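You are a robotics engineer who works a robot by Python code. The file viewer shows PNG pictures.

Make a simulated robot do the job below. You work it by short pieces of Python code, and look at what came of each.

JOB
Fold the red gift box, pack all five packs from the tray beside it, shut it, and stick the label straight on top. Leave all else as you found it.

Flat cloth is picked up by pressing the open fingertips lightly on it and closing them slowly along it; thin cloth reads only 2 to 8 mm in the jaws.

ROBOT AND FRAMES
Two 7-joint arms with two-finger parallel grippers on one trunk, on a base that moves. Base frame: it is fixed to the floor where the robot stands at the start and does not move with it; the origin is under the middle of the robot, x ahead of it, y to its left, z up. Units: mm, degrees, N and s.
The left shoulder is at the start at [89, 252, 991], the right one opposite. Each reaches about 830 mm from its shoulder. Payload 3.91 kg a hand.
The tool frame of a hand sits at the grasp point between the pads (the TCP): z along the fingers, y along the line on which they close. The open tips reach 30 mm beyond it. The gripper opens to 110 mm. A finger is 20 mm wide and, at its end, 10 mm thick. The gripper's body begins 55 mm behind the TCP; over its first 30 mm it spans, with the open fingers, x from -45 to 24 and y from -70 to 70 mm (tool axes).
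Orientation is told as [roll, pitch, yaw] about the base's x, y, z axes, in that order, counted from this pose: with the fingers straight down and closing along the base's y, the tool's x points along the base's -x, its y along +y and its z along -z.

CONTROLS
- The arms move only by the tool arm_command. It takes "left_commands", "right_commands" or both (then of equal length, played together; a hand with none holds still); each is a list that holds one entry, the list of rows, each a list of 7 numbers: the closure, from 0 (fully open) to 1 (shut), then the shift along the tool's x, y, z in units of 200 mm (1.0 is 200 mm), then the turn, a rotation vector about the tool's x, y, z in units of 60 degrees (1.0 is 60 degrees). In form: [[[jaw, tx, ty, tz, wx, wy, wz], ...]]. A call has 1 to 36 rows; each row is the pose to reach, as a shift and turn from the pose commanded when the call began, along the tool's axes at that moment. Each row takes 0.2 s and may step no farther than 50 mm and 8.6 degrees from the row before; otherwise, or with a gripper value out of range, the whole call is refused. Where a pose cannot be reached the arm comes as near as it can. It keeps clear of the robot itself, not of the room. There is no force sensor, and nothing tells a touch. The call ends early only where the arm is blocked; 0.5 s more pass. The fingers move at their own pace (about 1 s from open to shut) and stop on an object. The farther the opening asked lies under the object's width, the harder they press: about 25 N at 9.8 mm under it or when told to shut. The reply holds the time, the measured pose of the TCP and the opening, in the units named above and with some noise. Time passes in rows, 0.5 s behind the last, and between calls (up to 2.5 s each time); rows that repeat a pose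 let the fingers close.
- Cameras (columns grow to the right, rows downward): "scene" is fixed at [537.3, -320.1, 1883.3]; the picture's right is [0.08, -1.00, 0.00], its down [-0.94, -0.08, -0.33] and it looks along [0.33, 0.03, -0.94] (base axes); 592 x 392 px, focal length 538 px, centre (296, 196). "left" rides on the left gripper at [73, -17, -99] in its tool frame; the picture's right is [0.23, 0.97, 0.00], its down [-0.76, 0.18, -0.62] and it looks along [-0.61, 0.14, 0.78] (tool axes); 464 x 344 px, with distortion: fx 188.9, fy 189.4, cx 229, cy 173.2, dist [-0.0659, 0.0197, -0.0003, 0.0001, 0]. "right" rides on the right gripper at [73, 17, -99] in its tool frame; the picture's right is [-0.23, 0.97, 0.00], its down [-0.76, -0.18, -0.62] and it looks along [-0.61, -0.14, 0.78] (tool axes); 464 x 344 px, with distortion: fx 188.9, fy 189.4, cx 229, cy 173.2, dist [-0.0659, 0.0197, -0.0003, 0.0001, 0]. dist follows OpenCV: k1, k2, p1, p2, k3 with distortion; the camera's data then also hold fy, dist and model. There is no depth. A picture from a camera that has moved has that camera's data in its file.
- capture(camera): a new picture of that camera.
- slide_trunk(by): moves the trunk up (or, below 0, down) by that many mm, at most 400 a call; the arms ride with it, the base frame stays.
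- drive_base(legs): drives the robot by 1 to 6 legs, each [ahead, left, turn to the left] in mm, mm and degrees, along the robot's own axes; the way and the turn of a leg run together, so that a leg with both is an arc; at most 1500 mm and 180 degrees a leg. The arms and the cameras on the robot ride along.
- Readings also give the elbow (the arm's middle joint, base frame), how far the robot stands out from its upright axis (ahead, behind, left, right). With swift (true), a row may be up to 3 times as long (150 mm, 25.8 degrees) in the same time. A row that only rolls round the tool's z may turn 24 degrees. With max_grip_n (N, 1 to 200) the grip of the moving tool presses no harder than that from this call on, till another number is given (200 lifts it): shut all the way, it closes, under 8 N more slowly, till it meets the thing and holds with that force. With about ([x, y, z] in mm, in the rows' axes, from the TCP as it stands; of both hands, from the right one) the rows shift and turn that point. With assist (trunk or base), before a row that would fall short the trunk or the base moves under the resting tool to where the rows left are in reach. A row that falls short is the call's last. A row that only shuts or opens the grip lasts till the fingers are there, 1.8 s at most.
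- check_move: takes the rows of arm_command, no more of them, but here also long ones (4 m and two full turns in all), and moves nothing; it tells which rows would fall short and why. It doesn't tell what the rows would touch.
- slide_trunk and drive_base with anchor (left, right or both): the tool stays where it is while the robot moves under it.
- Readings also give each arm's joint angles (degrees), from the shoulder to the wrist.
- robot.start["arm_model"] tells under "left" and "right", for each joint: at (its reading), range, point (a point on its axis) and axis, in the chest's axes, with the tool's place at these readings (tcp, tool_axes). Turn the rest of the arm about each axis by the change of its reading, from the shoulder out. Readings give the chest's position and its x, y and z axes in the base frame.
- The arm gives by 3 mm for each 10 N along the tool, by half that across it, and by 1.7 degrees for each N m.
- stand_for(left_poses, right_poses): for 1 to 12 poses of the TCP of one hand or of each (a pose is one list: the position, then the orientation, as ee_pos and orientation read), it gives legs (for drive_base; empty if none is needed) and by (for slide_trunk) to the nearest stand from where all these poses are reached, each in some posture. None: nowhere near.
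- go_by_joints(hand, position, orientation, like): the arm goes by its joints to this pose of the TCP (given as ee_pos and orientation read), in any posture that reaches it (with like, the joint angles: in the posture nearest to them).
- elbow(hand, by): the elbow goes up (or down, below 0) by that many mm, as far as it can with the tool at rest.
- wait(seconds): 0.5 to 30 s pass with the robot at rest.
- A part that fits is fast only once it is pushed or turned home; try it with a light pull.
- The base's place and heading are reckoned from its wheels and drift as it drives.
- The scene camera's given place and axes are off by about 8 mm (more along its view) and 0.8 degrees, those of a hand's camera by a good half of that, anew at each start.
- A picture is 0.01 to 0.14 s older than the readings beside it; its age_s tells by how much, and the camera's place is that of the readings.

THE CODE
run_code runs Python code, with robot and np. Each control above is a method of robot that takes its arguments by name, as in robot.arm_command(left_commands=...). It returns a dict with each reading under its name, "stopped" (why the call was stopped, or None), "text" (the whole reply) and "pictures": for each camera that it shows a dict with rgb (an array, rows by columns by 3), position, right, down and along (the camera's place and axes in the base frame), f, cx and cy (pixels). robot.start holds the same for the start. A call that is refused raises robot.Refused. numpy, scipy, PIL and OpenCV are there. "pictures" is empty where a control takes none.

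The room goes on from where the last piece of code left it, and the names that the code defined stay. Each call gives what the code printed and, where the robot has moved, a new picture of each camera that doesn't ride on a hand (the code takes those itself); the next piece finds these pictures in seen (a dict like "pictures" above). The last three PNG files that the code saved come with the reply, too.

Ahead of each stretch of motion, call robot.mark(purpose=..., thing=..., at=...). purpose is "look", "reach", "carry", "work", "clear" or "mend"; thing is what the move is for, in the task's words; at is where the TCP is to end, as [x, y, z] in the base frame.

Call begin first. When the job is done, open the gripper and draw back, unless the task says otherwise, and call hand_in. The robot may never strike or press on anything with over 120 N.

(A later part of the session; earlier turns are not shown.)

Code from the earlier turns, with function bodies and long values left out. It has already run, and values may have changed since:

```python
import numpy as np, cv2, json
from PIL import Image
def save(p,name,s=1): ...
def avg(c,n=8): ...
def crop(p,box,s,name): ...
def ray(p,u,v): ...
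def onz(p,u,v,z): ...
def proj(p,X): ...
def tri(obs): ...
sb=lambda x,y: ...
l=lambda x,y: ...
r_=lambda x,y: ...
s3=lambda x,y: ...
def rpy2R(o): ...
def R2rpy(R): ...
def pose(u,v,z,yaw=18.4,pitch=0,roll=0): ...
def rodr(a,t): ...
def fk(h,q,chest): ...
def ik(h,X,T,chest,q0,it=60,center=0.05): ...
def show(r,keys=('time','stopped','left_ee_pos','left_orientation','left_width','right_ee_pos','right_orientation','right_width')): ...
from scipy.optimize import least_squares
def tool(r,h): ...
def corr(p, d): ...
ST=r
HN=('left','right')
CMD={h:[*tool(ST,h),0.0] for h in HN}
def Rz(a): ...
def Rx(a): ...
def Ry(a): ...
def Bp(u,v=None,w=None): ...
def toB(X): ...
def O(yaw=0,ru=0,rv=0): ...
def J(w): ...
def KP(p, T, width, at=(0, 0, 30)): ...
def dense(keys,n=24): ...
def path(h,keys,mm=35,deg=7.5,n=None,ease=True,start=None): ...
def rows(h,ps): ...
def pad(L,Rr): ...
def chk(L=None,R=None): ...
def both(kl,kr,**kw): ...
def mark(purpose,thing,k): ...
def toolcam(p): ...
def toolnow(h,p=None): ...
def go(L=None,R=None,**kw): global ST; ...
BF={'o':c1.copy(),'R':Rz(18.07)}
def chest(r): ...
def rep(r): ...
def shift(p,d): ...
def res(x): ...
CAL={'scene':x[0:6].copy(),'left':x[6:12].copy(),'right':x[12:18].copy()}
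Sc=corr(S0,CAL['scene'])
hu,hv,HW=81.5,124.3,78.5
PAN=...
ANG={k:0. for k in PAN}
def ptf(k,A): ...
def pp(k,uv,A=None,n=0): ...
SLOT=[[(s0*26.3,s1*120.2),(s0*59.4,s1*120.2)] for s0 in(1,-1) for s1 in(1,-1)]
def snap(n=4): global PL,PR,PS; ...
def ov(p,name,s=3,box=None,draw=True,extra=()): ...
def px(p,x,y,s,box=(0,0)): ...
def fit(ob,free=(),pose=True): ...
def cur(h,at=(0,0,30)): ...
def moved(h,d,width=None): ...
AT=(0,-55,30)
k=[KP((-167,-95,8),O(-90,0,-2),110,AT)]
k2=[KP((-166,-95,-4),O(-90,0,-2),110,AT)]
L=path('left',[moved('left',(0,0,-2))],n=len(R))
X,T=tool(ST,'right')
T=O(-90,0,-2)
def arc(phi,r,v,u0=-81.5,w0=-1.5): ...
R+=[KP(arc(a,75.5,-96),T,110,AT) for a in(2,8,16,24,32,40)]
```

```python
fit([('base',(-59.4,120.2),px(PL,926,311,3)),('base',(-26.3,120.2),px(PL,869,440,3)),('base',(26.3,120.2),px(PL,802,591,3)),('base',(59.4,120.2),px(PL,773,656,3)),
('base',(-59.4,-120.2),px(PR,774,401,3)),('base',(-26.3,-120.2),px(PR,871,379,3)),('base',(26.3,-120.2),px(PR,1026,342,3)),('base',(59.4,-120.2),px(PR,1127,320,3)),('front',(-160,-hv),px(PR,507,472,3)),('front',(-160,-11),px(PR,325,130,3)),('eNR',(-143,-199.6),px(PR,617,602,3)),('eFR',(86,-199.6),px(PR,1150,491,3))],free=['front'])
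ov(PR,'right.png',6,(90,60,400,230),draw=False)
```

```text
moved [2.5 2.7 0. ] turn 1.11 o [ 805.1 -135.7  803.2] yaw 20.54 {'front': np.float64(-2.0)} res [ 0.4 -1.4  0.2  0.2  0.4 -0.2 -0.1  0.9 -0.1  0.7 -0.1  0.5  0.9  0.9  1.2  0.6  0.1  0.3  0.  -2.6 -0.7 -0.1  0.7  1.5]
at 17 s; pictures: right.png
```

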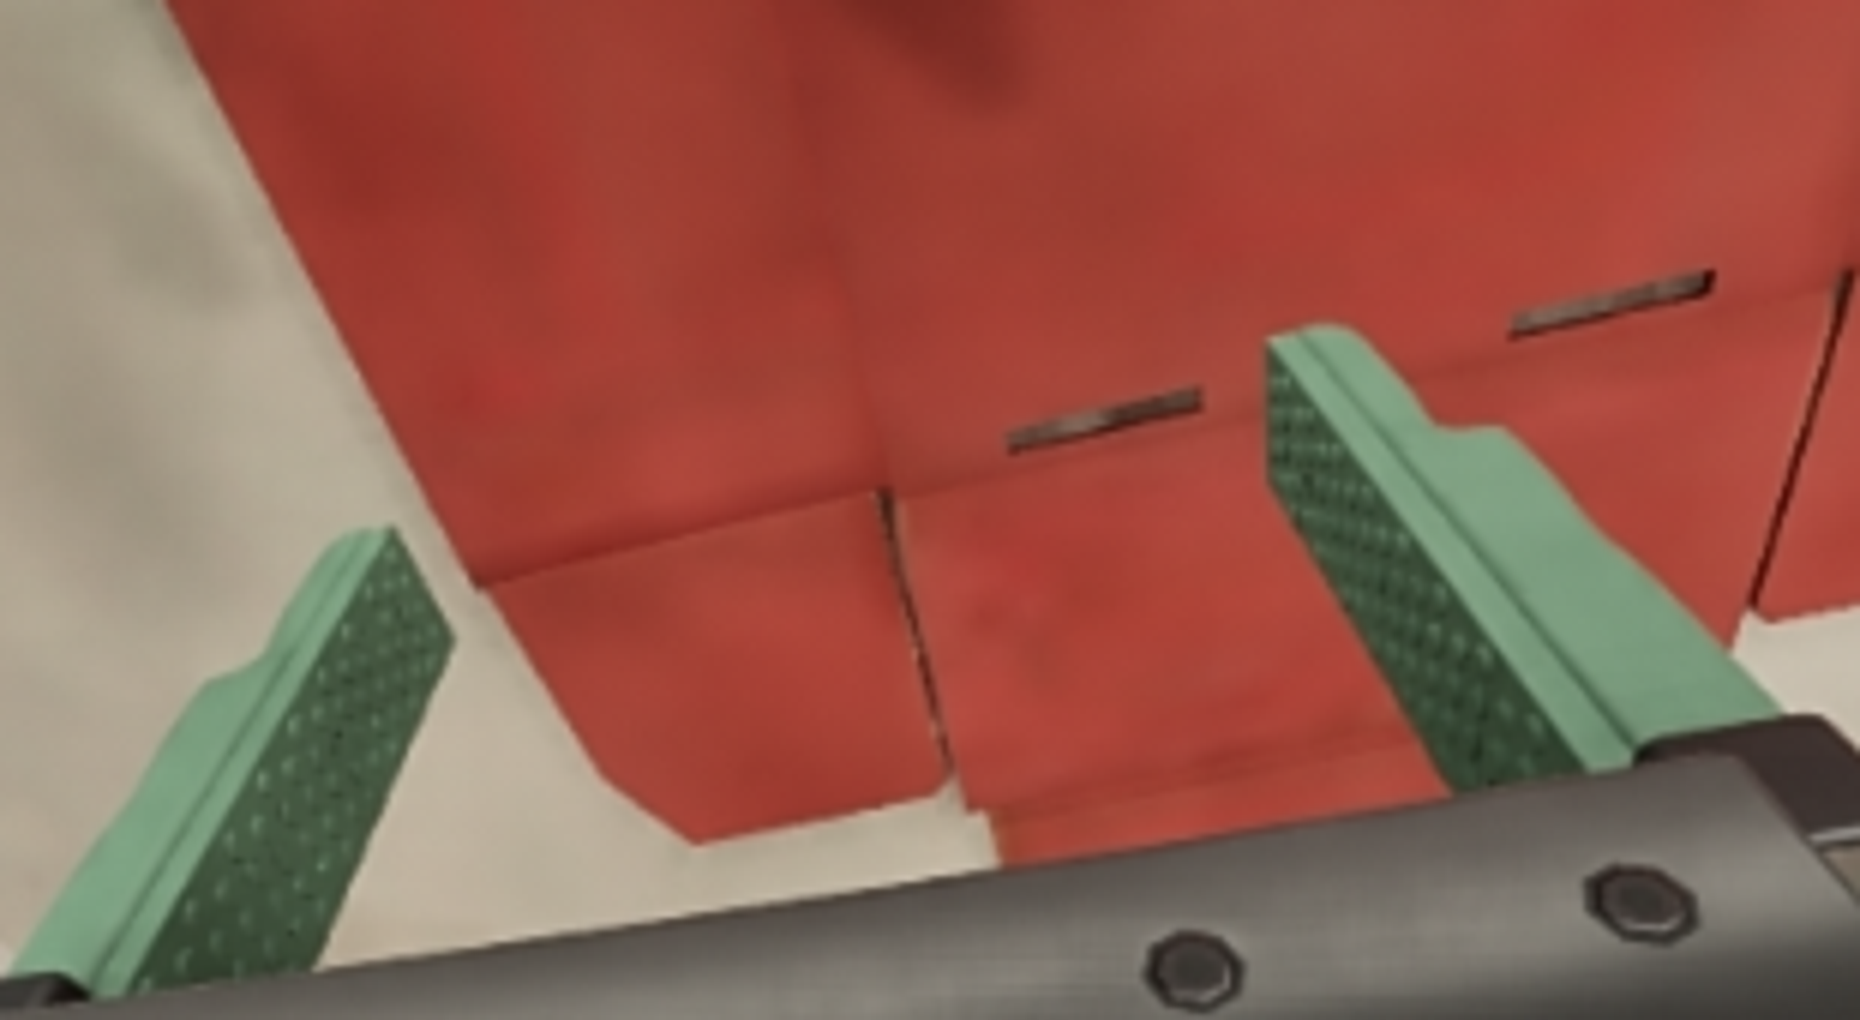

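```python
ANG['front']=0
T=O(-90,0,-2);v=-42
k=[KP((-168,v,10),T,110,AT)]
R=path('right',k,mm=30)
R+=[KP((-165,v,0),T,110,AT),KP((-164,v,-5),T,110,AT),KP((-160,v,-5),T,110,AT),KP((-157,v,-4.5),T,110,AT)]
R+=[KP(arc(a,r,v),T,110,AT) for a,r in((0,74.5),(4,73.5),(9,72.5),(15,71.5),(22,71),(29,70.5))]
L=path('left',[moved('left',(0,0,-4))],n=3)
chk(L,R)
mark('mend','front wall of the box',R[-1]);go(L,R);snap()
ov(PR,'right.png',3);ov(PL,'left.png',2.5)
```

```text
CHECK every row is in reach
t 20.6 rows 14
left tip [-13.5  81.3  -0.8] dev [1.1 1.  8.7] cam [0.3 1.  8.5] fk [0.1 1.3 8.8] ang [-0.  -0.4  0.2] w 100.0 q [109  20 -94  97  80 -84  77]
right tip [-89.  -42.1  38.5] dev [-0.9 -0.   3.9] cam [ 0.2 -0.4  1.7] fk [-0.9 -0.2  2.8] ang [-0.1 -0.2 -0.2] w 110.1 q [ 100   28  -80  118 -106   98   -4]
at 21 s; pictures: scene, right.png, left.png
```

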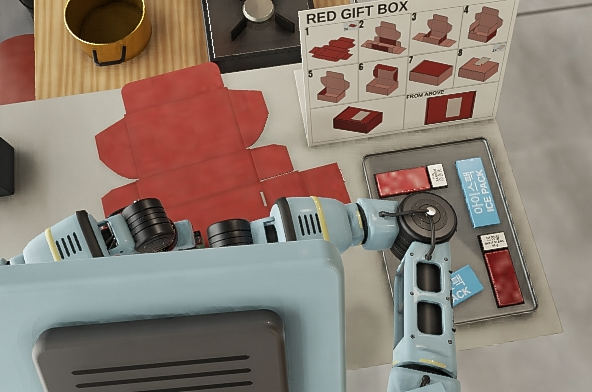

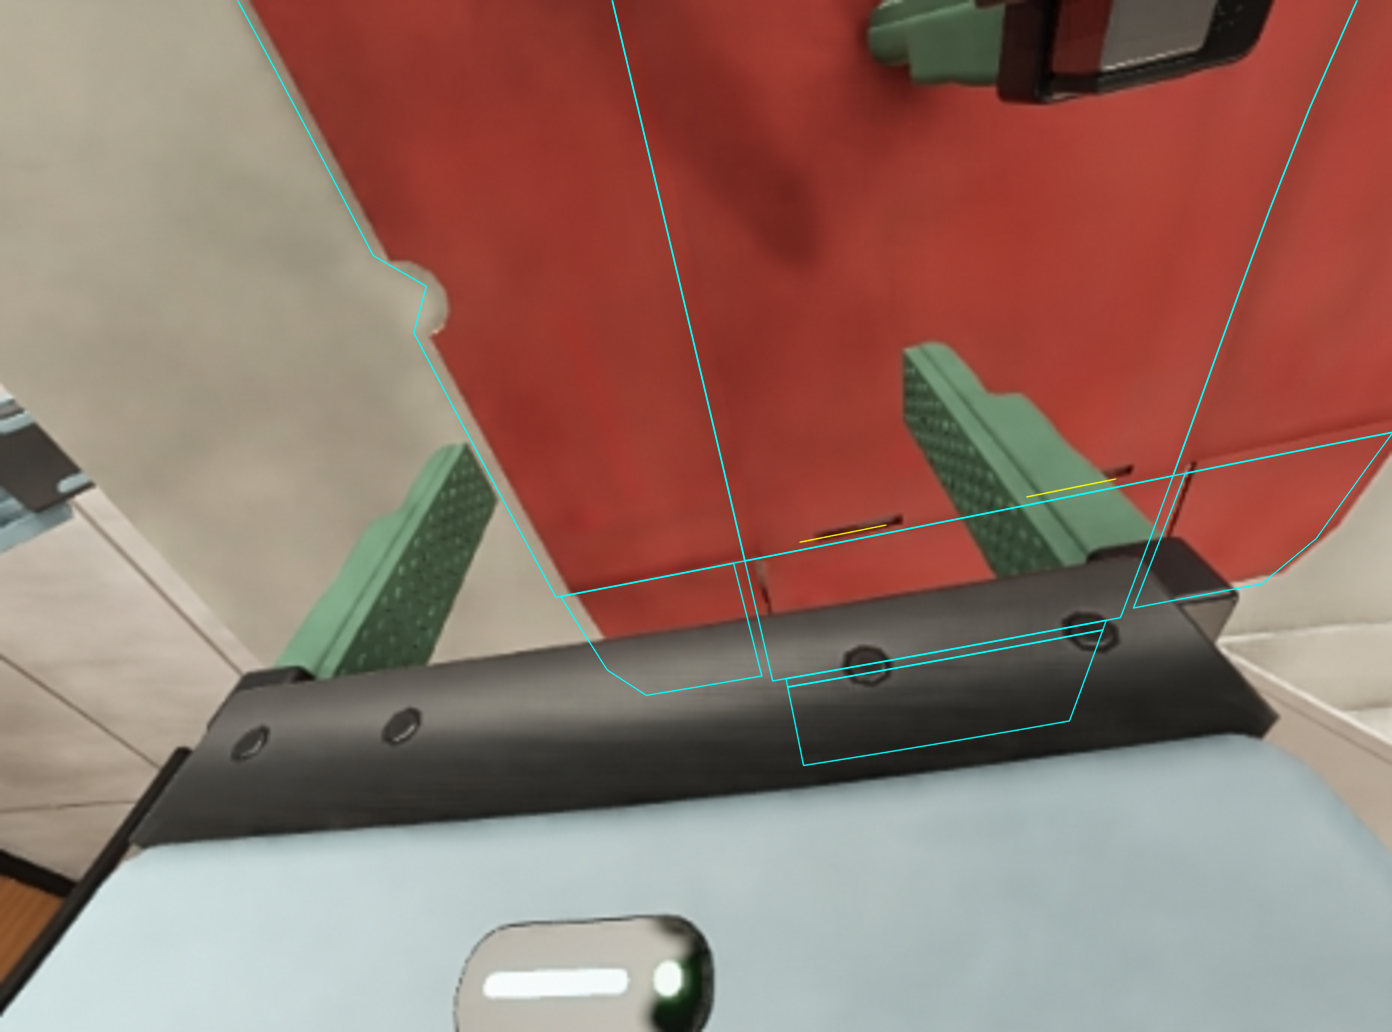

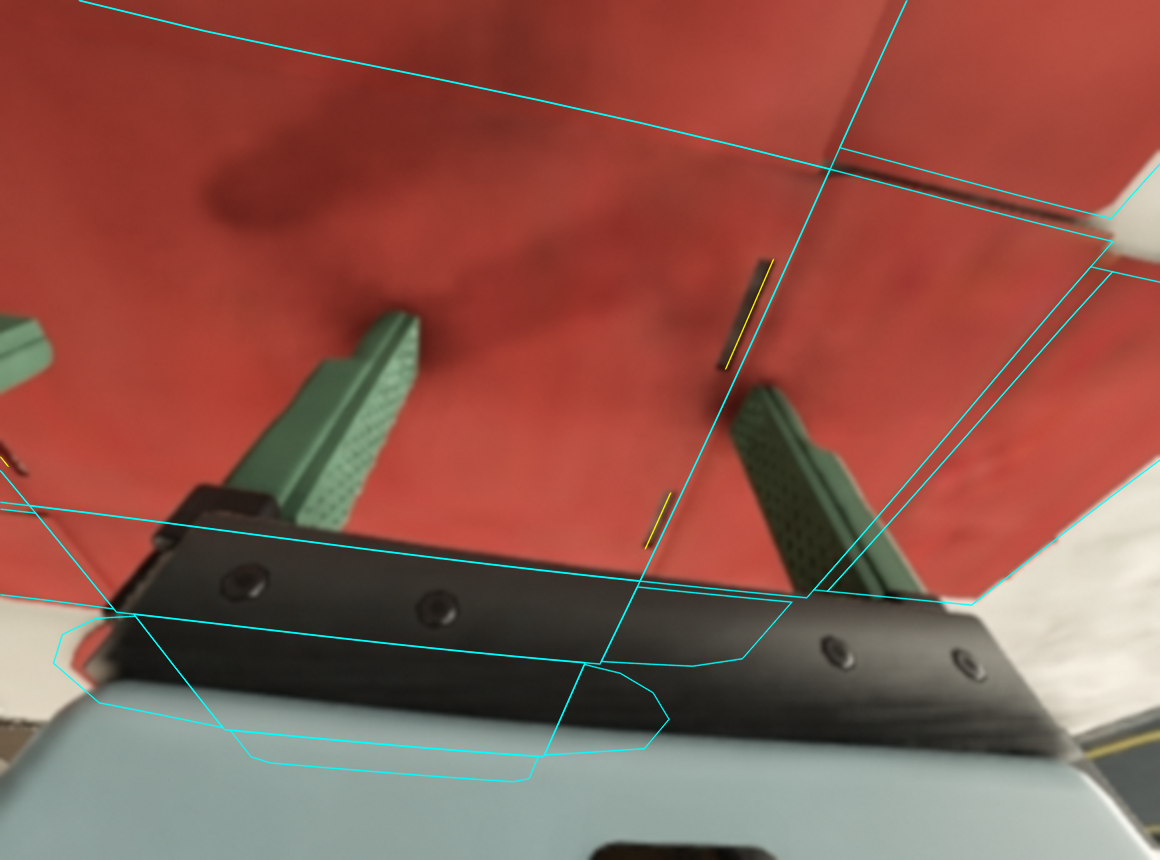

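```python
fit([('base',(-59.4,120.2),px(PL,767,260,2.5)),('base',(-26.3,120.2),px(PL,722,369,2.5)),('base',(26.3,120.2),px(PL,668,492,2.5)),('base',(59.4,120.2),px(PL,646,547,2.5)),
('base',(-26.3,-120.2),px(PR,902,520,3)),('base',(59.4,-120.2),px(PR,1132,469,3)),('front',(-160,-hv),px(PR,569,590,3)),('front',(-160,-11),px(PR,432,338,3)),('front',(-160,11),px(PR,388,262,3))])
ZT=800.2
sw=lambda x,y,z=ZT:onz(Sc,x/3-.5,y/3-.5,z)
TE0,TE1=sw(1688,994),sw(690,1172);d=TE1-TE0;TYAW=np.degrees(np.arctan2(d[1],d[0]))-90;print('edge',TE0,TE1,TYAW)
TN=np.array([np.cos(np.radians(TYAW)),np.sin(np.radians(TYAW)),0]);TV=np.array([-TN[1],TN[0],0])
def toT(X): d=np.array(X,float)-TE1;return np.array([d@TN,d@TV,X[2]-ZT])
for n,X in dict(trayNL=sw(1200,995,820),trayFL=sw(1090,470,820),trayNR=sw(1615,930,820),trayFR=sw(1465,412,820),cardL=sw(925,438),cardR=sw(1485,357),cardBack=sw(882,212),box=BF['o'],iwRN=Bp(-75,-294,0),iwRF=Bp(75,-294,0),robot=np.array([322.7,-264.1,0]),far=sw(600,230),disp=sw(42,584)).items(): print(n,toT(X),toB(X))
ov(PS,'scene.png',4,(50,30,400,300))
```

```text
moved [3.2 0.1 0. ] turn 1.16 o [ 808.  -134.5  803.2] yaw 21.7 {} res [ 0.3  0.3  0.3  0.7  1.3  0.8  0.5  1.2 -0.5  0.8 -0.2  1.1  0.8  3.1 -1.   0.4  0.2  0.6]
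edge [ 669.7 -828.5  800.2] [ 515.1 -203.3  800.2] 13.888111566008149
trayNL [  50.4 -330.9   19.8] [-292.6 -290.4   16.8]
trayFL [ 411.7 -336.4   19.8] [  64.6 -344.9   16.8]
trayNR [  45.8 -601.1   19.8] [-333.9 -557.4   16.8]
trayFR [ 411.8 -608.2   19.8] [  27.7 -614.2   16.8]
cardL [ 463.3 -228.9    0. ] [ 130.3 -245.4   -3. ]
cardR [ 460.  -644.4    0. ] [  70.6 -656.6   -3. ]
cardBack [ 651.8 -229.3    0. ] [ 317.  -271.3   -3. ]
box [300.9  -3.5   3. ] [0. 0. 0.]
iwRN [ 266.5 -305.     3. ] [ -75. -294.    0.]
iwRF [ 415.1 -284.6    3. ] [  75. -294.    0.]
robot [-201.4  -12.9 -800.2] [-498.9   58.9 -803.2]
far [670.8 -18.1   0. ] [364.5 -64.7  -3. ]
disp [454.6 393.    0. ] [206.2 372.   -3. ]
at 21 s; pictures: scene.png
```

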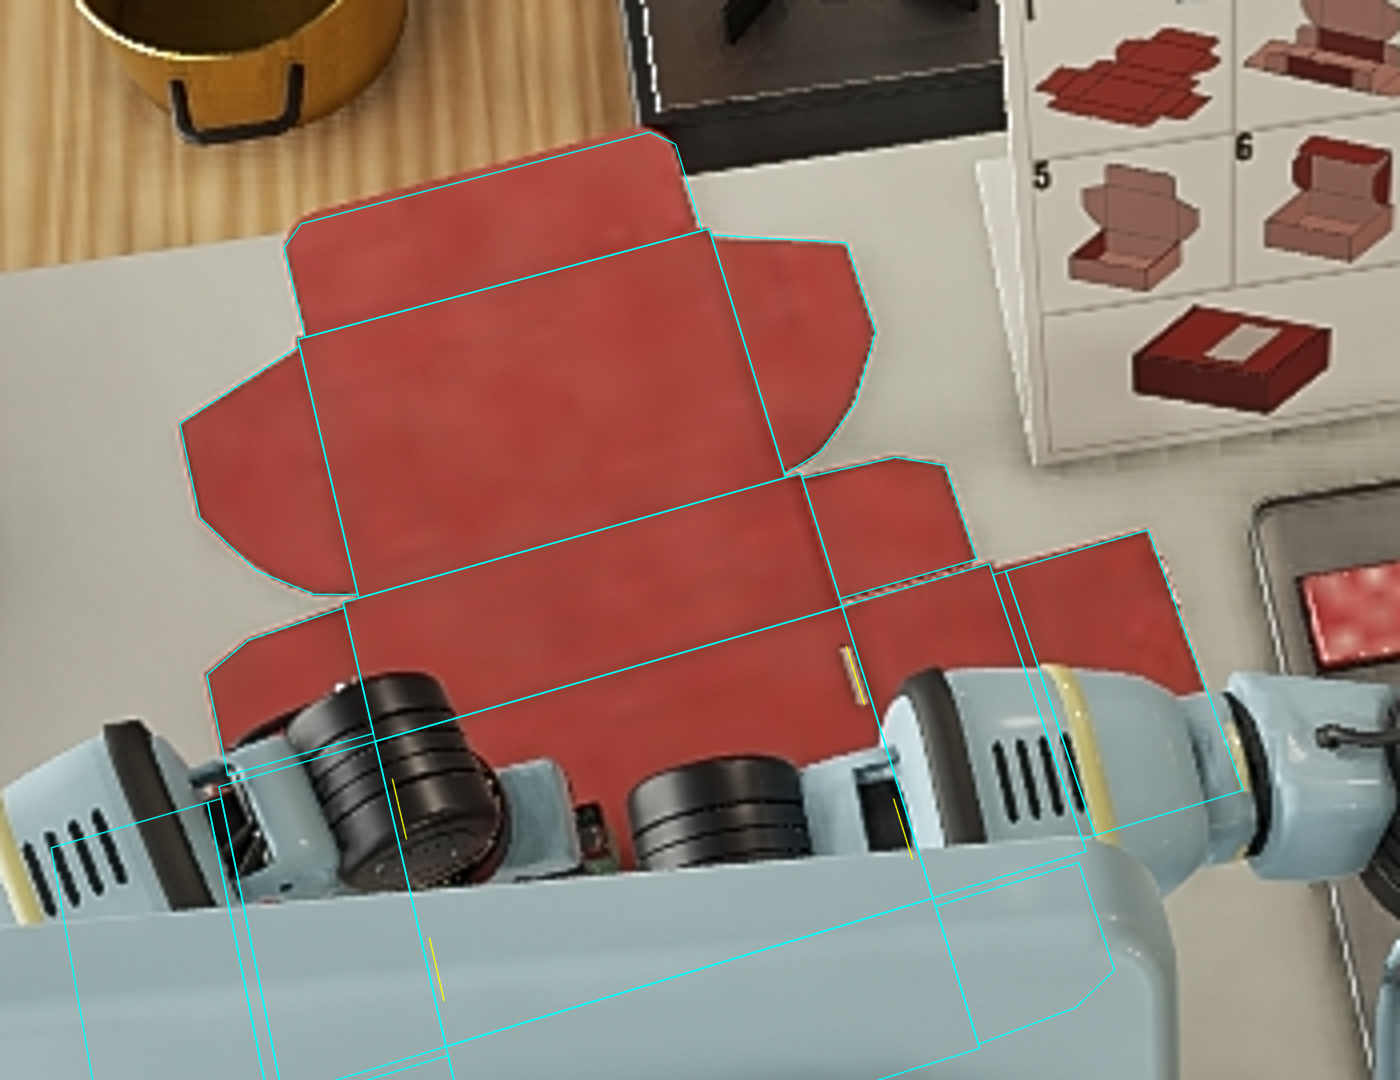

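```python
H=(10,0,30);T=O(0,0,-10)
kl=[moved('left',(5,10,30),80),KP((70,240,28),T,34,H),KP((81,252,12),T,30,H)]
kr=[KP((-20,-190,50),O(-25,0,-8),50,H),KP((50,-246,35),T,30,H),KP((81,-252,12),T,30,H)]
L,R=both(kl,kr)
L+=[KP((81,252,2),T,30,H),KP((81,252,-3.5),T,30,H)];R+=[KP((81,-252,2),T,30,H),KP((81,-252,-4.5),T,30,H)]
chk(L,R)
mark('reach','red gift box',R[-1]);go(L,R);snap()
ov(PR,'right.png',2.5);ov(PL,'left.png',2.5)
```

```text
CHECK every row is in reach
t 24.6 rows 17
left tip [ 91.3 253.4  -0. ] dev [0.4 1.4 1.7] cam [ 0.3 -0.4 -0.6] fk [0.5 0.5 0.5] ang [ 0.1 -0.1 -0.2] w 29.5 q [111  41 -95  93  74 -75  58]
right tip [  90.8 -249.8   -0.9] dev [-0.1  2.1  1.8] cam [1.  0.9 0.2] fk [-0.3  0.1  1. ] ang [0.1 0.  0.1] w 30.1 q [ 105   44  -85   86 -106   77 -140]
at 25 s; pictures: scene, right.png, left.png
```

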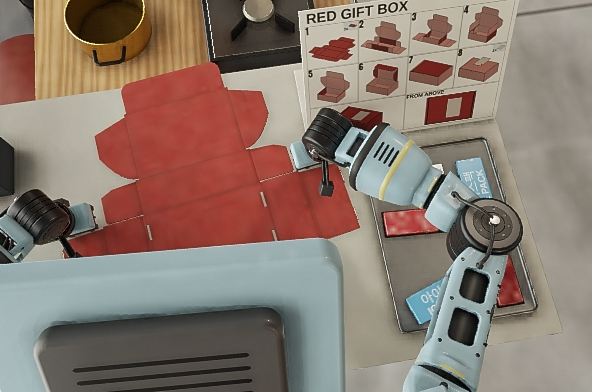

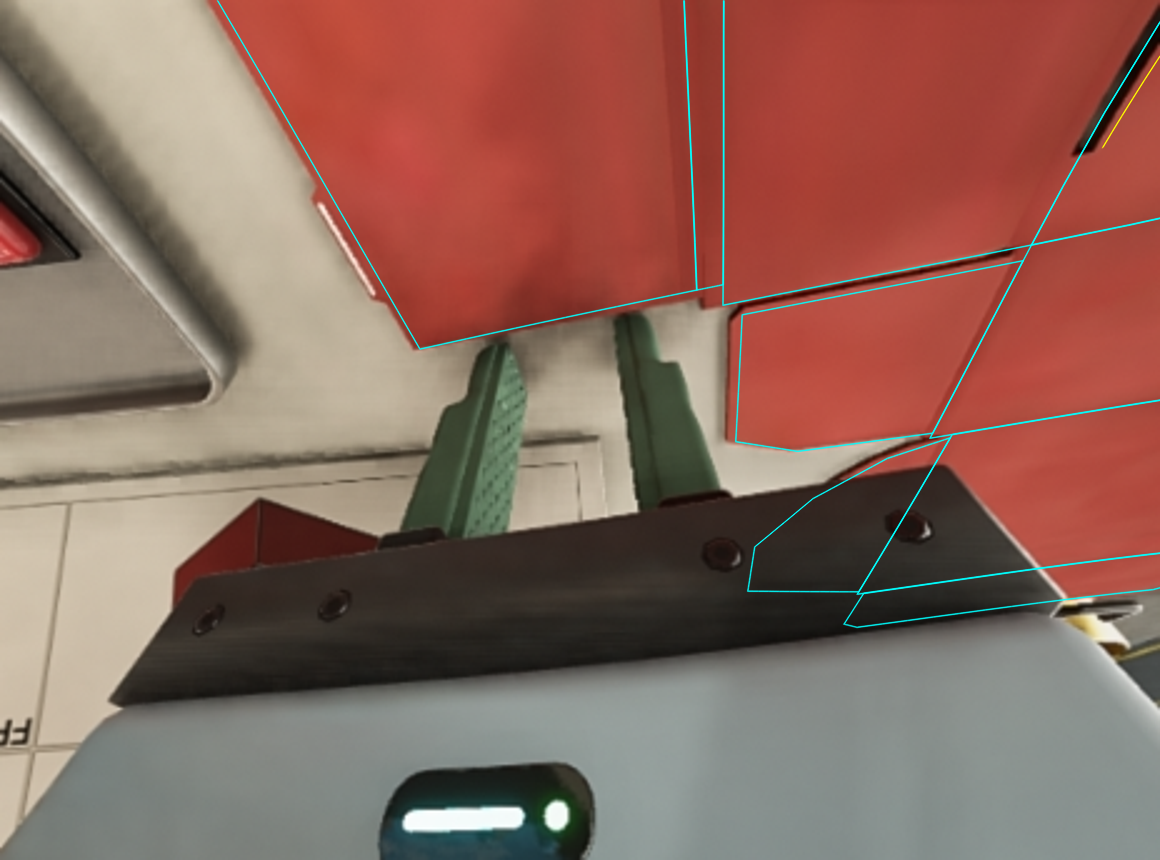

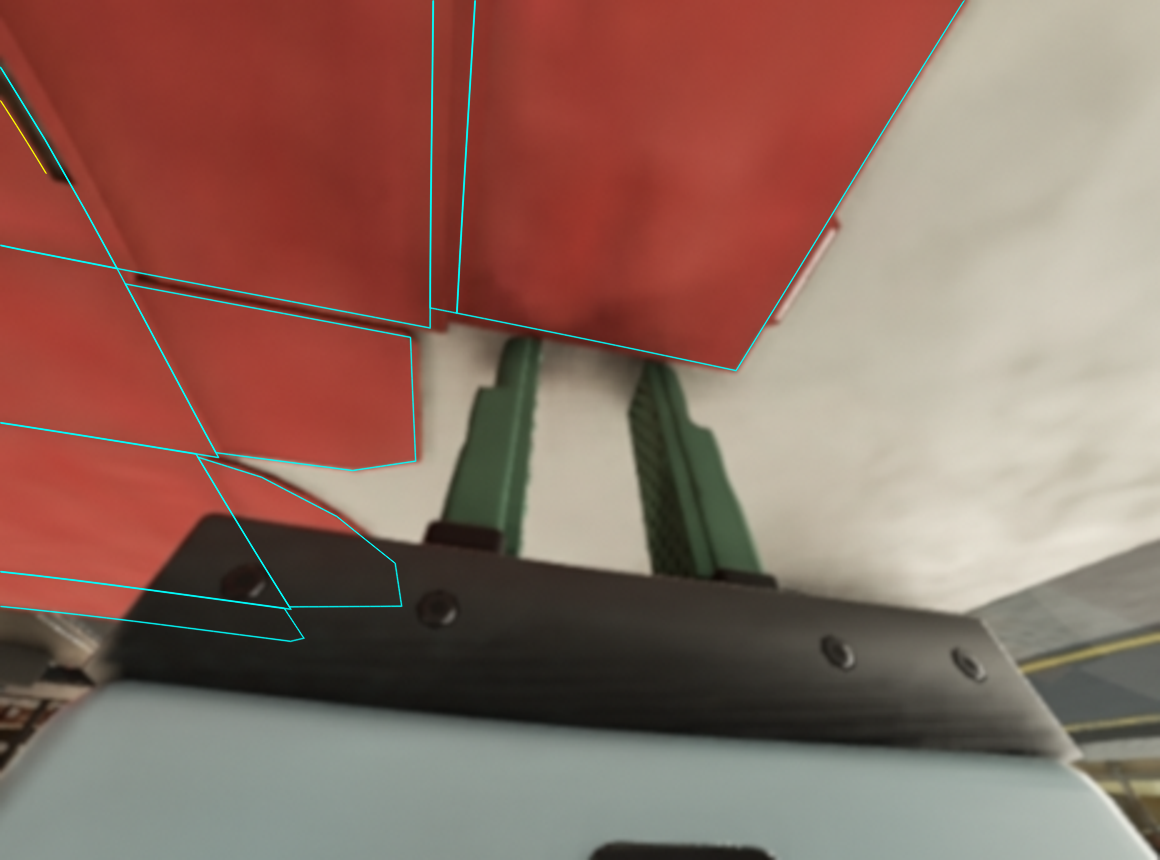

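```python
piv=Bp(75,252,0);dy=TYAW-21.7
BF['o']=piv+Rz(dy)@(BF['o']-piv)-4*TN;BF['R']=Rz(TYAW)
T=O(0,0,-10)
kl=[KP((75,252,-3.3),T,30,H)];kr=[KP((75,-252,-4.3),T,30,H)]
L,R=both(kl,kr,mm=20)
mark('carry','red gift box',R[-1]);go(L,R);snap()
print(toT(BF['o']))
ov(PR,'right.png',2.5);ov(PL,'left.png',2.5)
```

```text
t 26.0 rows 5
left tip [ 86.5 252.    0.3] dev [ 1.6 -0.1  1.8] cam [ 1.   0.2 -0.5] fk [ 1.  -0.8  0.3] ang [ 0.2 -0.1 -0.2] w 29.5 q [110  42 -95  96  75 -74  51]
right tip [  85.5 -250.7   -1.6] dev [0.5 1.2 0.9] cam [ 1.5  2.2 -0.3] fk [1.7 0.4 1.2] ang [ 0.1 -0.4  0.1] w 30.0 q [ 102   54  -85  107 -111   79 -121]
[261.9   4.4   3. ]
at 26 s; pictures: scene, right.png, left.png
```

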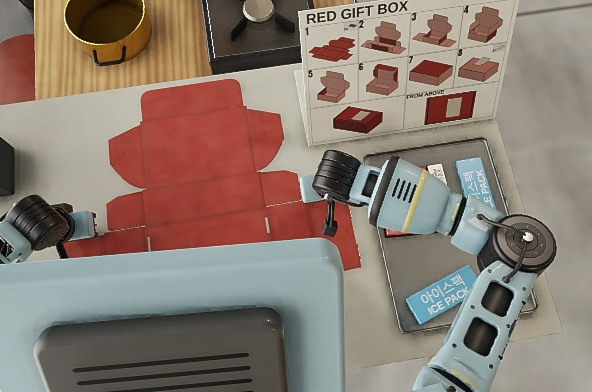

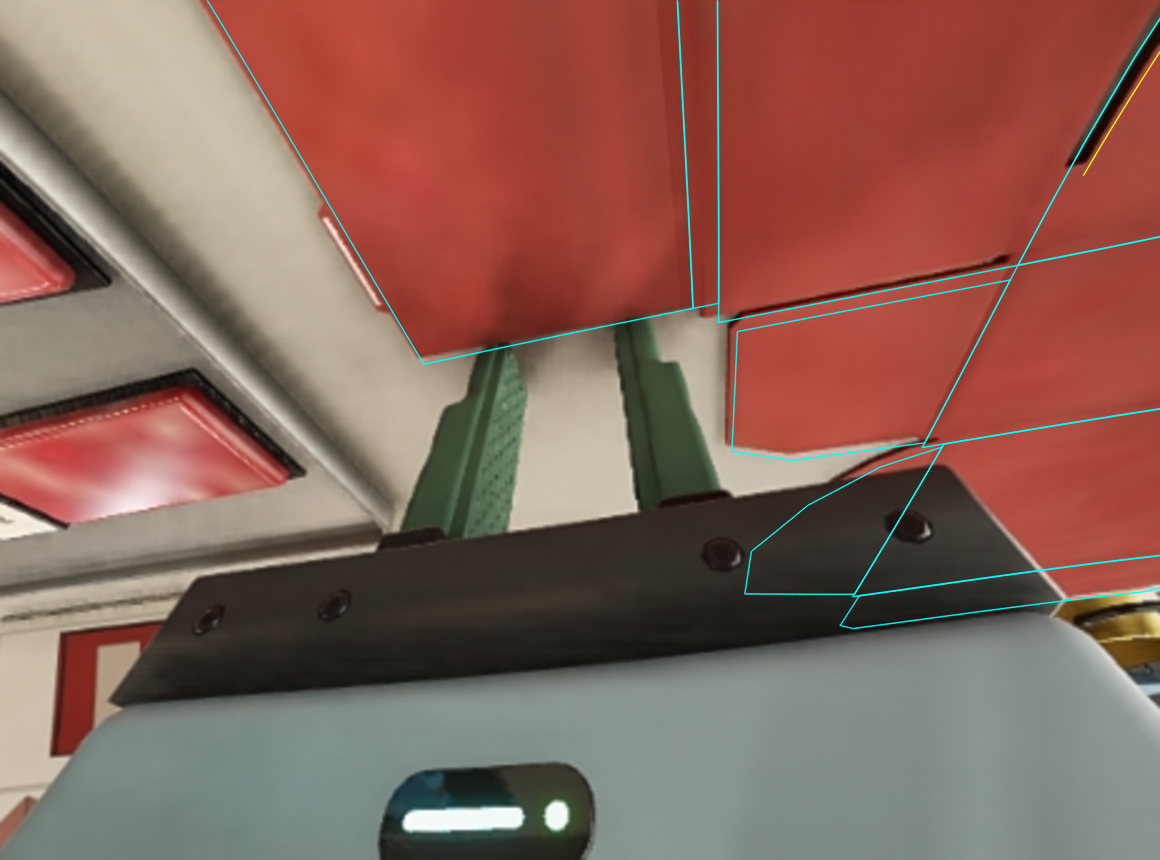

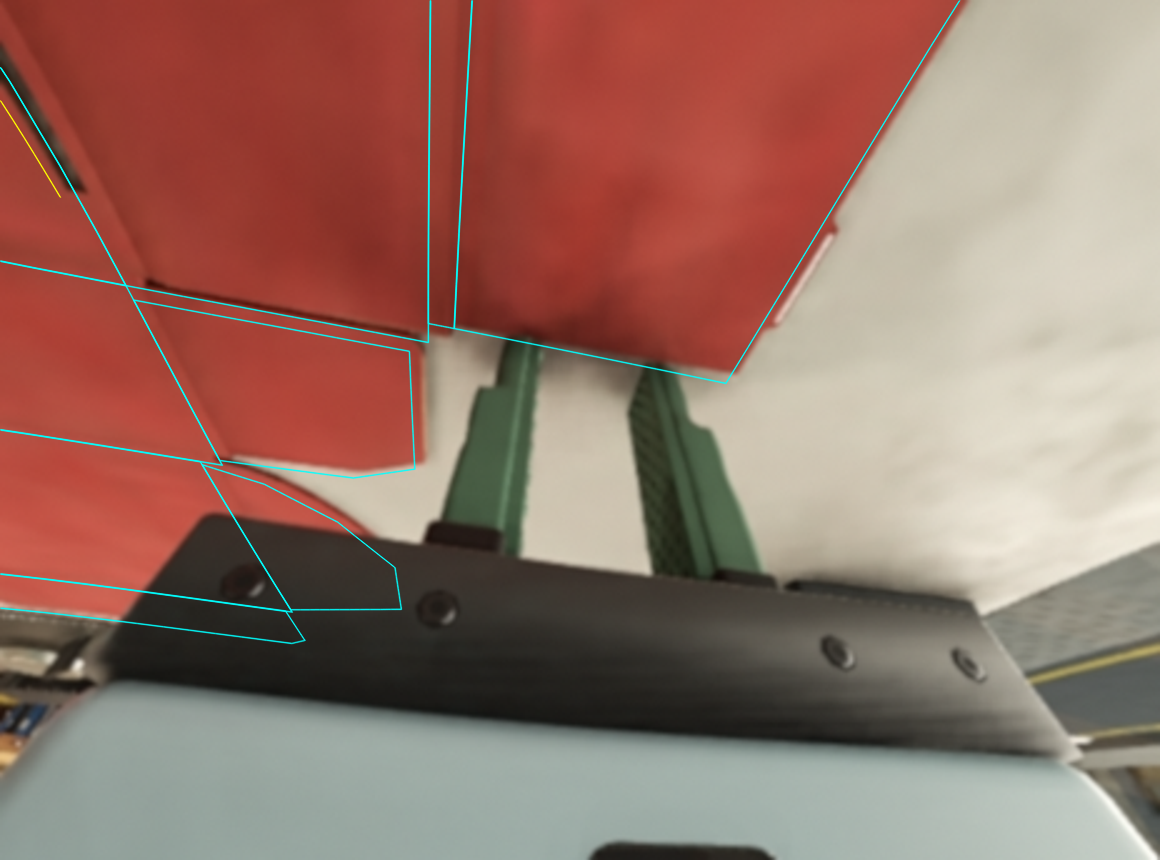

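```python
def drive(legs,carry=False,**kw):
    global ST
    a=ST['robot x, y, heading'];r=robot.drive_base(legs=legs,**kw);b=r['robot x, y, heading'];ST=r
    D=Rz(b[2]-a[2]);f=lambda X:np.array([b[0],b[1],0])+D@(X-np.array([a[0],a[1],0]))
    for h in HN:
        if kw.get('anchor') not in (h,'both'): CMD[h]=[f(CMD[h][0]),D@CMD[h][1],CMD[h][2]]
    if carry: BF['o']=f(BF['o']);BF['R']=D@BF['R']
    print(r['time'],r['stopped'],a,b,[t for t in r['text'].split('\n') if not t.startswith(('time','left_','right_','trunk tr','robot x','stands','chest'))]);rep(r);return r
mark('carry','red gift box',[CMD['right'][0]-224*TN])
drive([[-223,22,0]],carry=True);snap()
print(toT(BF['o']))
TEx=[(toB(TE1-600*TV),toB(TE1+500*TV))]
ov(PR,'right.png',2.5,extra=TEx);ov(PL,'left.png',2.5,extra=TEx);ov(PS,'scene.png',3,extra=TEx)
```

```text
29.5 None [322.7, -264.1, 18.5] [109.7, -314.4, 18.6] []
left tip [ 86.4 250.8   2.7] dev [ 1.5 -1.2  4.2] cam [1.4 0.1 2.5] fk [ 2.5 -1.1  3.2] ang [ 0.1 -0.1 -0.4] w 29.5 q [111  42 -95  96  75 -74  51]
right tip [  84.2 -252.    -1.6] dev [-0.7  0.   0.9] cam [-0.6 -0.  -0. ] fk [-0.3 -0.5  0.7] ang [-0.  -0.1 -0.1] w 30.1 q [ 102   54  -85  107 -110   79 -121]
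[43.1  7.5  3. ]
at 29 s; pictures: scene, right.png, left.png, scene.png
```

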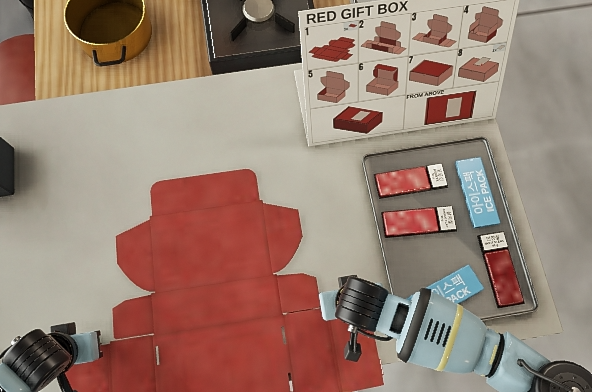

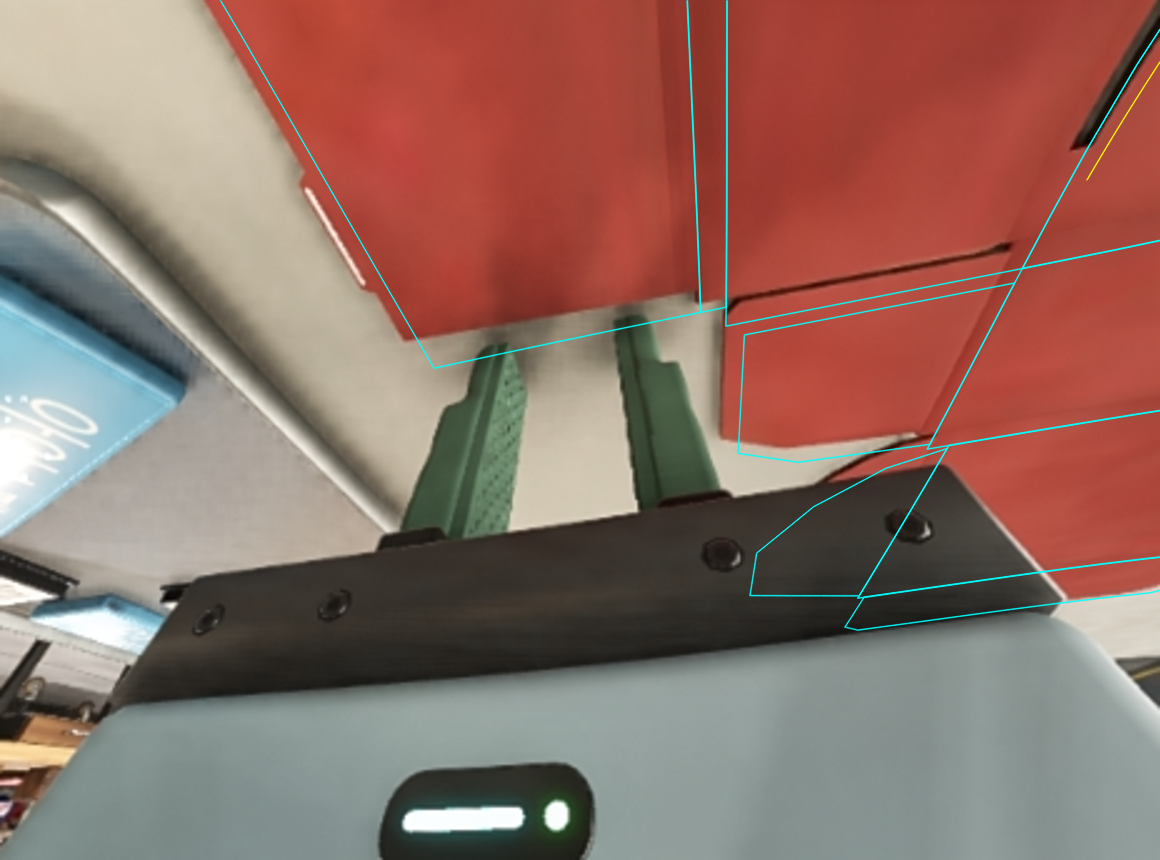

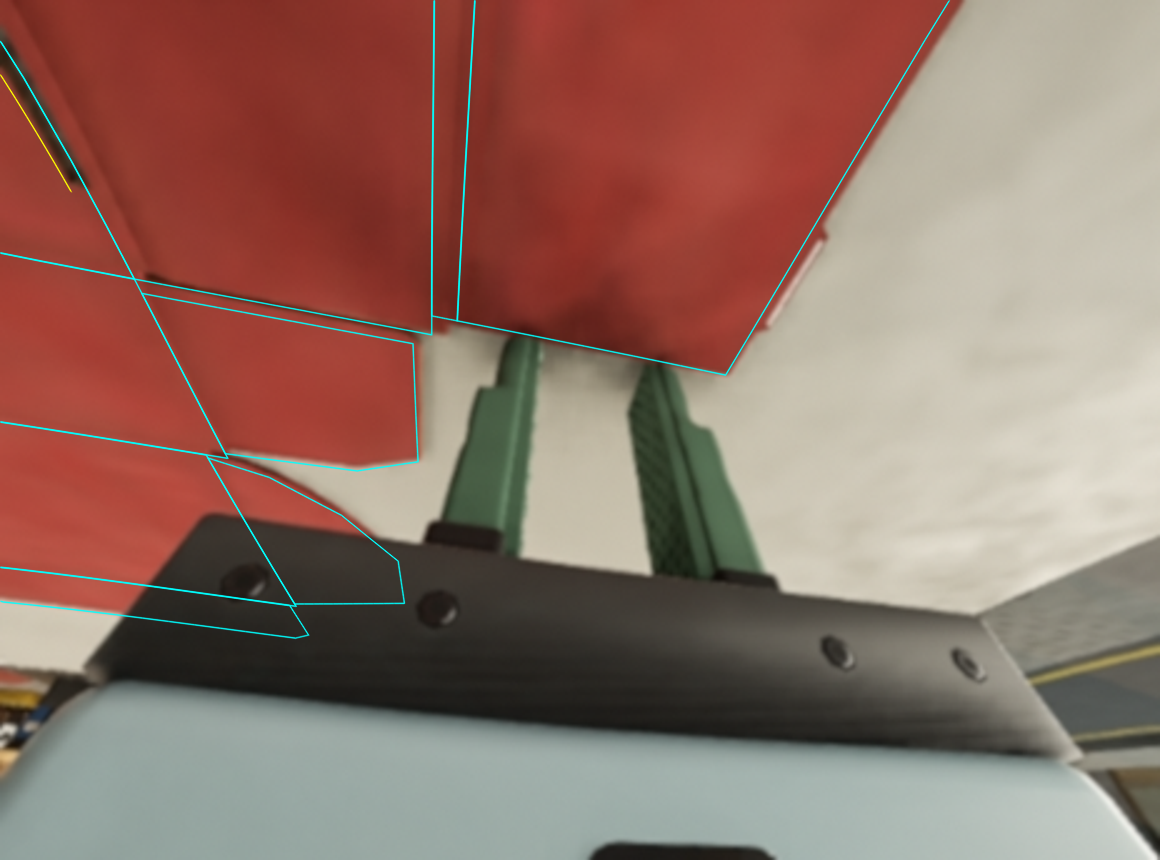

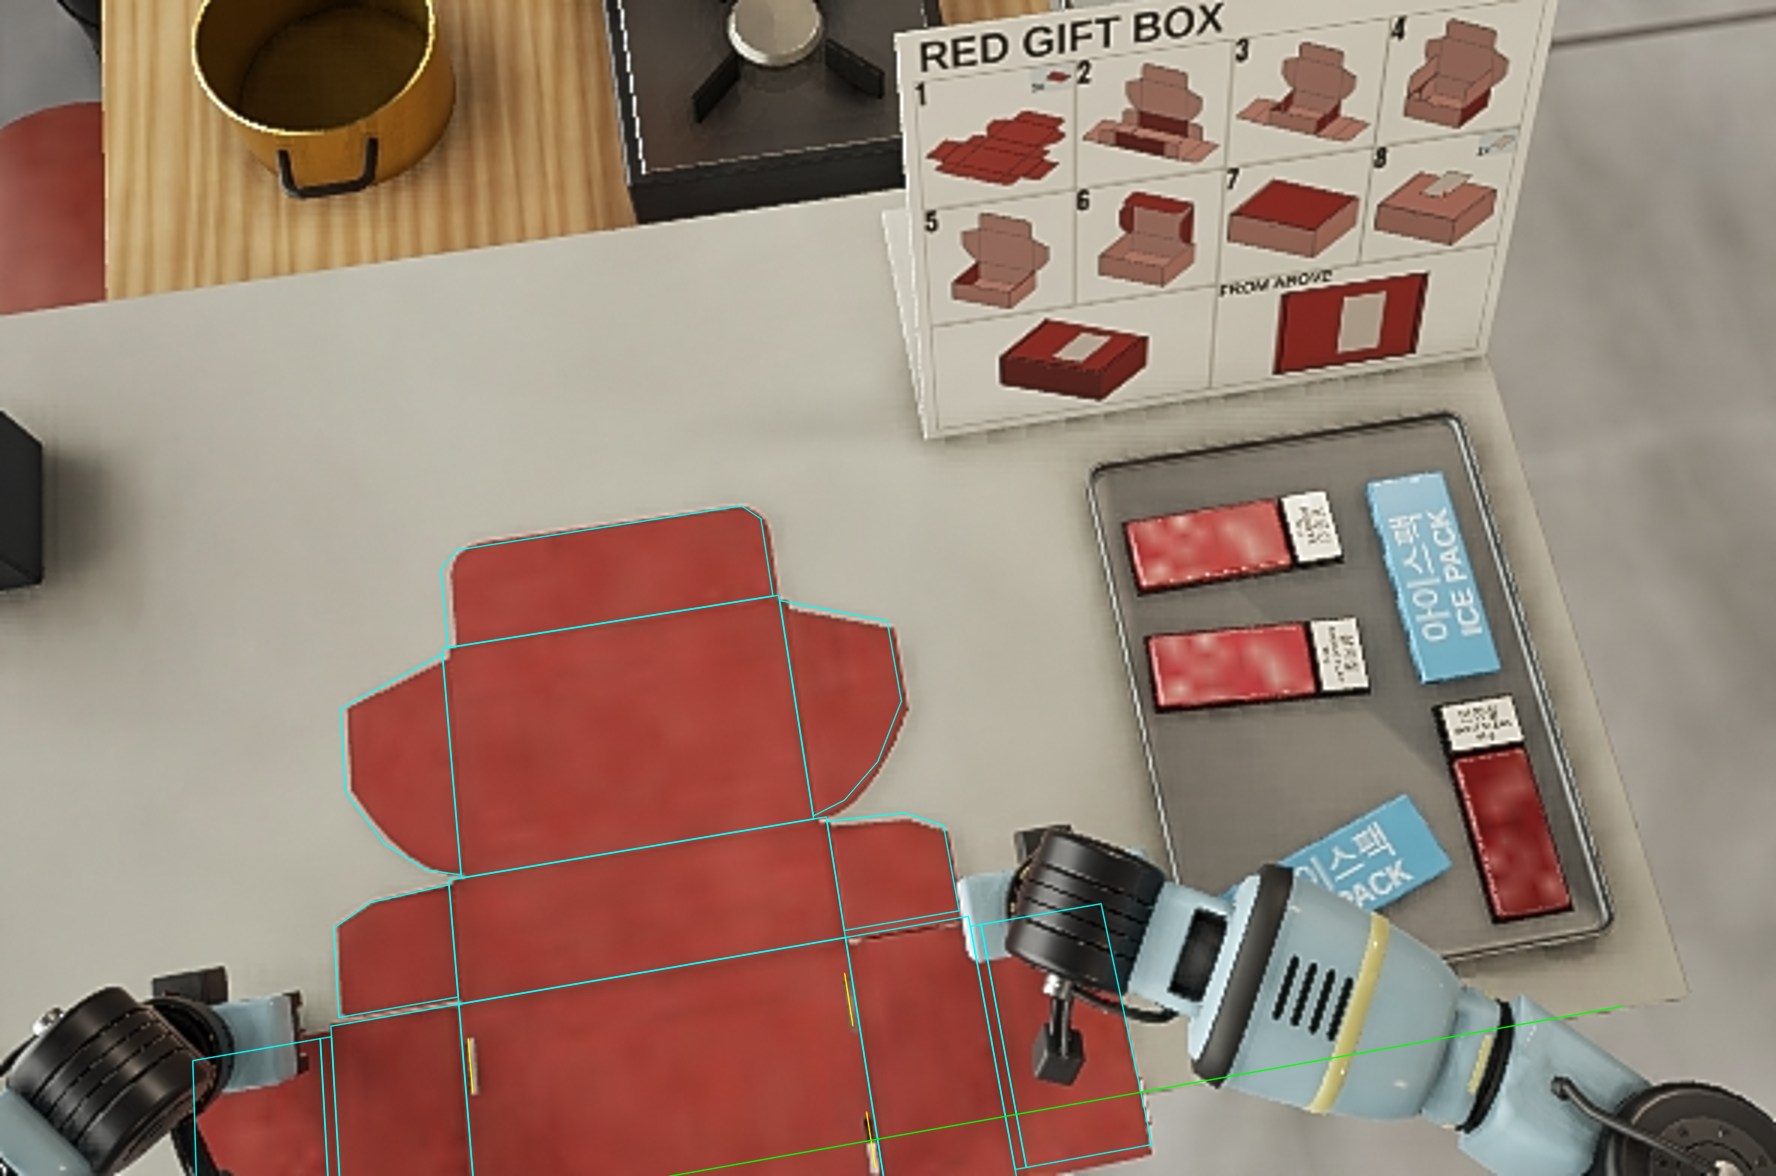

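```python
for n,s in(('L',1),('R',-1)):
    PAN['sw'+n]=('base',(0,s*127),(s,0),[(-hu,s*127),(-hu,s*208),(hu,s*208),(hu,s*127)])
    PAN['st'+n]=('sw'+n,(0,s*208),(s,0),[(-75.5,s*208),(-75.5,s*214.5),(75.5,s*214.5),(75.5,s*208)])
    PAN['iw'+n]=('st'+n,(0,s*214.5),(s,0),[(-75.5,s*214.5),(-75.5,s*292),(75.5,s*292),(75.5,s*214.5)])
fit([('iwL',(75.5,292),px(PL,729,374,2.5)),('eFL',(142.5,199.6),px(PL,419,461,2.5)),('swL',(hu,208),px(PL,446,334,2.5)),('iwR',(75.5,-292),px(PR,407,341,2.5)),('eFR',(142.5,-199.6),px(PR,722,438,2.5)),('swR',(hu,-208),px(PR,698,303,2.5))])
print(toT(BF['o']))
def wallF(phi,r,v,width): return KP(arc(phi,r,v),O(-90,0,phi-90),width)
v=-168;T=O(-90,0,-60);A=(0,-25,30)
kr=[moved('right',(0,0,30)),KP((-60,-220,60),O(-45,0,-30),50),KP((-178,v,20),O(-85,0,-58),50,A),KP((-172,v,-14),T,50,A)]
kl=[moved('left',(0,0,30)),KP((30,60,30),O(0),100),KP((25,50,6),O(0),100)]
L,R=both(kl,kr);print(len(R))
R2=path('right',[KP((-140,v,-14),T,50,A),wallF(30,35,v,6)],start=R[-1],mm=15)+[wallF(a,35,v,0) for a in np.arange(30,131,8)]
chk(L,R+R2[::2])
```

```text
moved [-5.4  0.3  0. ] turn -1.11 o [ 549.8 -186.7  803.2] yaw 12.88 {} res [-2.8  0.8 -3.3 -1.3 -3.6 -1.   2.   0.2  3.9  0.2  4.8 -0.8]
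[37.7  7.7  3. ]
16
CHECK right hand would fall short: row 7, 8, 9, 10, 11, 12, 13, 14, 15, 16, 17, 18, 19, 20, 21, 22, 23 (row 7: joint 4 at its end (1 is at the shoulder); short by 16.0 mm and 4.0 degrees; another posture of the arm reaches the last pose; with assist the robot looks for a place from which the rows are in reach)
at 29 s; pictures: scene
```

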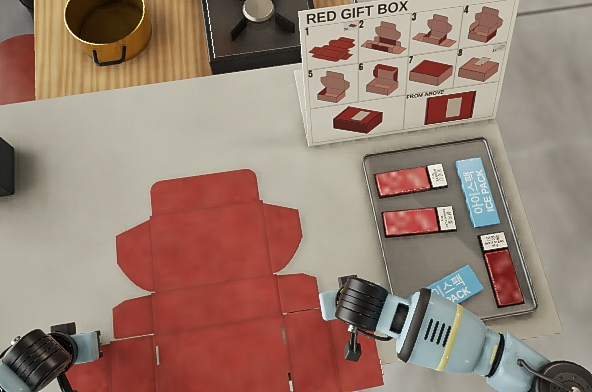

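```python
def boxpts(x0,x1,y0,y1,z0,z1,st=8):
    g=[np.linspace(a,b,max(2,int(np.ceil((b-a)/st))+1)) for a,b in((x0,x1),(y0,y1),(z0,z1))]
    G=np.stack(np.meshgrid(*g,indexing='ij'),-1);m=np.zeros(G.shape[:3],bool);m[[0,-1]]=m[:,[0,-1]]=True;m[:,:,[0,-1]]=True;return G[m]
SPH=np.random.RandomState(0).randn(200,3);SPH/=np.linalg.norm(SPH,axis=1)[:,None]
def handpts(h,width):
    w=width/2;s=1 if h=='left' else -1
    f=np.r_[boxpts(-10,10,w,w+10,5,30,5),boxpts(-10,10,w,w+18,-55,5,6)]
    return {'fin':np.r_[f,f*[1,-1,1]],'body':np.r_[boxpts(-45,24,-70,70,-85,-55),boxpts(-45,30,-78,78,-125,-85)],
            'cam':np.r_[boxpts(57,92,-17*s-16,-17*s+16,-120,-88),boxpts(30,70,-17*s-6,-17*s+6,-140,-115)],'wrist':np.r_[SPH*42+[0,0,-145],SPH*58+[0,0,-190]]}
def pandist(k,Q,A,G=None):
    R,t=ptf(k,A)
    if G is not None: R,t=G[0]@R,G[0]@t+G[1]
    q=(Q-t)@R;poly=np.array(PAN[k][3],float);a=poly;b=np.roll(poly,-1,0);e=b-a
    d=q[:,None,:2]-a;tt=np.clip((d*e).sum(2)/(e*e).sum(1),0,1);dd=np.linalg.norm(d-tt[...,None]*e,axis=2).min(1)
    cr=(((a[:,1]>q[:,1:2])!=(b[:,1]>q[:,1:2]))&(q[:,0:1]<a[:,0]+(q[:,1:2]-a[:,1])*e[:,0]/np.where(e[:,1]==0,1e-9,e[:,1]))).sum(1)%2==1
    return np.hypot(np.where(cr,0,dd),np.maximum(np.abs(q[:,2]+1.5)-1.5,0))
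def clear(h,k,A=None,G=None,skip=(),lim=15,q0=None):
    A=A or ANG;out={};hp={n:k[0]+p@k[1].T for n,p in handpts(h,110*(1-k[2])).items()};info=''
    if q0 is not None:
        q,e,a,mg,el=ik(h,k[0],k[1],chest(ST),q0,it=30);wr=k[0]-190*k[1][:,2];d=(el-wr)/np.linalg.norm(el-wr)
        hp['arm']=np.concatenate([SPH*r+wr+d*t for t,r in((70,50),(120,62),(170,55),(240,45),(309,60))]);info=f' q{q.round().astype(int)} err{e:.0f} mg{mg:.0f}';q0[:]=q
    for n,Wp in hp.items():
        Q=(Wp-BF['o'])@BF['R'];d=Wp-TE1;Tn,Tv,Tz=d@TN,d@TV,Wp[:,2]-ZT
        o={'table':np.where(Tn>0,Tz,np.hypot(Tn,np.maximum(Tz,0))).min(),'tray':np.linalg.norm(np.maximum(np.c_[np.maximum(42-Tn,Tn-418),np.maximum(-612-Tv,Tv+327),Tz-24],0),axis=1).min()}
        for pn in PAN:
            if not(n=='fin' and pn in skip): o[pn]=pandist(pn,Q,A,G).min()
        for a,b in o.items():
            if b<lim: out[n+'-'+a]=round(float(b))
    return str(out)+info
def seesaw(sg,ue):
    R=Ry(-sg);p=np.array([ue,0,-3.]);return R,p-R@p
def grip(k,uv,z,x,A,width,G=None,off=(0,0,0)):
    R,t=ptf(k,A)
    if G is not None: R,t=G[0]@R,G[0]@t+G[1]
    z=np.array([*z,0.]);x=np.array([*x,0.]);T=BF['R']@R@np.c_[x,np.cross(z,x),z]
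    return [Bp(R@np.array([*uv,-1.5])+t)+T@np.array(off,float),T,J(width)]
def eargrip(k,A,gam,width,G=None,r=50,o=55,off=(0,0,0)):
    su=1 if k[1]=='F' else -1;sv=1 if k[2]=='L' else -1;c_,s_=np.cos(np.radians(gam)),np.sin(np.radians(gam))
    return grip(k,(su*(hu+r),sv*(hv+o)),(-su*s_,-sv*c_),(su*c_,-sv*s_),A,width,G,off)
def AA(**kw): A=dict(ANG);A.update(kw);return A
UE=toB(TE1)[0];print('edge u',UE,toB(TE1+200*TV),toB(TE1-200*TV))
q0=np.array([102,54,-85,107,-110,79,40.])
for sg,b,e in[(14,0,25),(14,-10,30),(0,30,20),(0,60,10),(0,90,0),(0,115,0),(0,125,0),(0,90,45),(0,90,90),(0,90,120)]:
    A=AA(back=b,eFR=e);G=seesaw(sg,UE)
    print(sg,b,e,clear('right',eargrip('eFR',A,32,3,G),A,G,skip=['eFR'],q0=q0))
```

```text
edge u -37.52949040365654 [-41.1 191.6  -3. ] [ -34.  -208.3   -3. ]
14 0 25 {} q[ 96  38 -75  58 -44  89  -9] err0 mg26
14 -10 30 {} q[102  33 -88  49 -36  93  -5] err0 mg22
0 30 20 {'body-table': 2, 'body-tray': 11} q[ 96  43 -82  67 -42  76 -25] err0 mg39
0 60 10 {'body-table': 14} q[ 91  52 -76  83 -47  62 -49] err0 mg53
0 90 0 {} q[ 84  58 -70  95 -53  51 -74] err0 mg49
0 115 0 {'body-table': 11, 'body-iwR': 8} q[ 75  64 -67 108 -61  32 -89] err0 mg36
0 125 0 {'body-table': -3, 'body-iwR': 0} q[ 70  66 -65 111 -63  24 -98] err0 mg33
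0 90 45 {} q[  38   47  -26  128 -138   49    8] err0 mg16
0 90 90 {} q[ 124   26 -131  132 -164   93  130] err0 mg0
0 90 120 {} q[ 127    6 -129  115 -129  103  153] err0 mg12
at 29 s; pictures: none, as the robot has not moved
```

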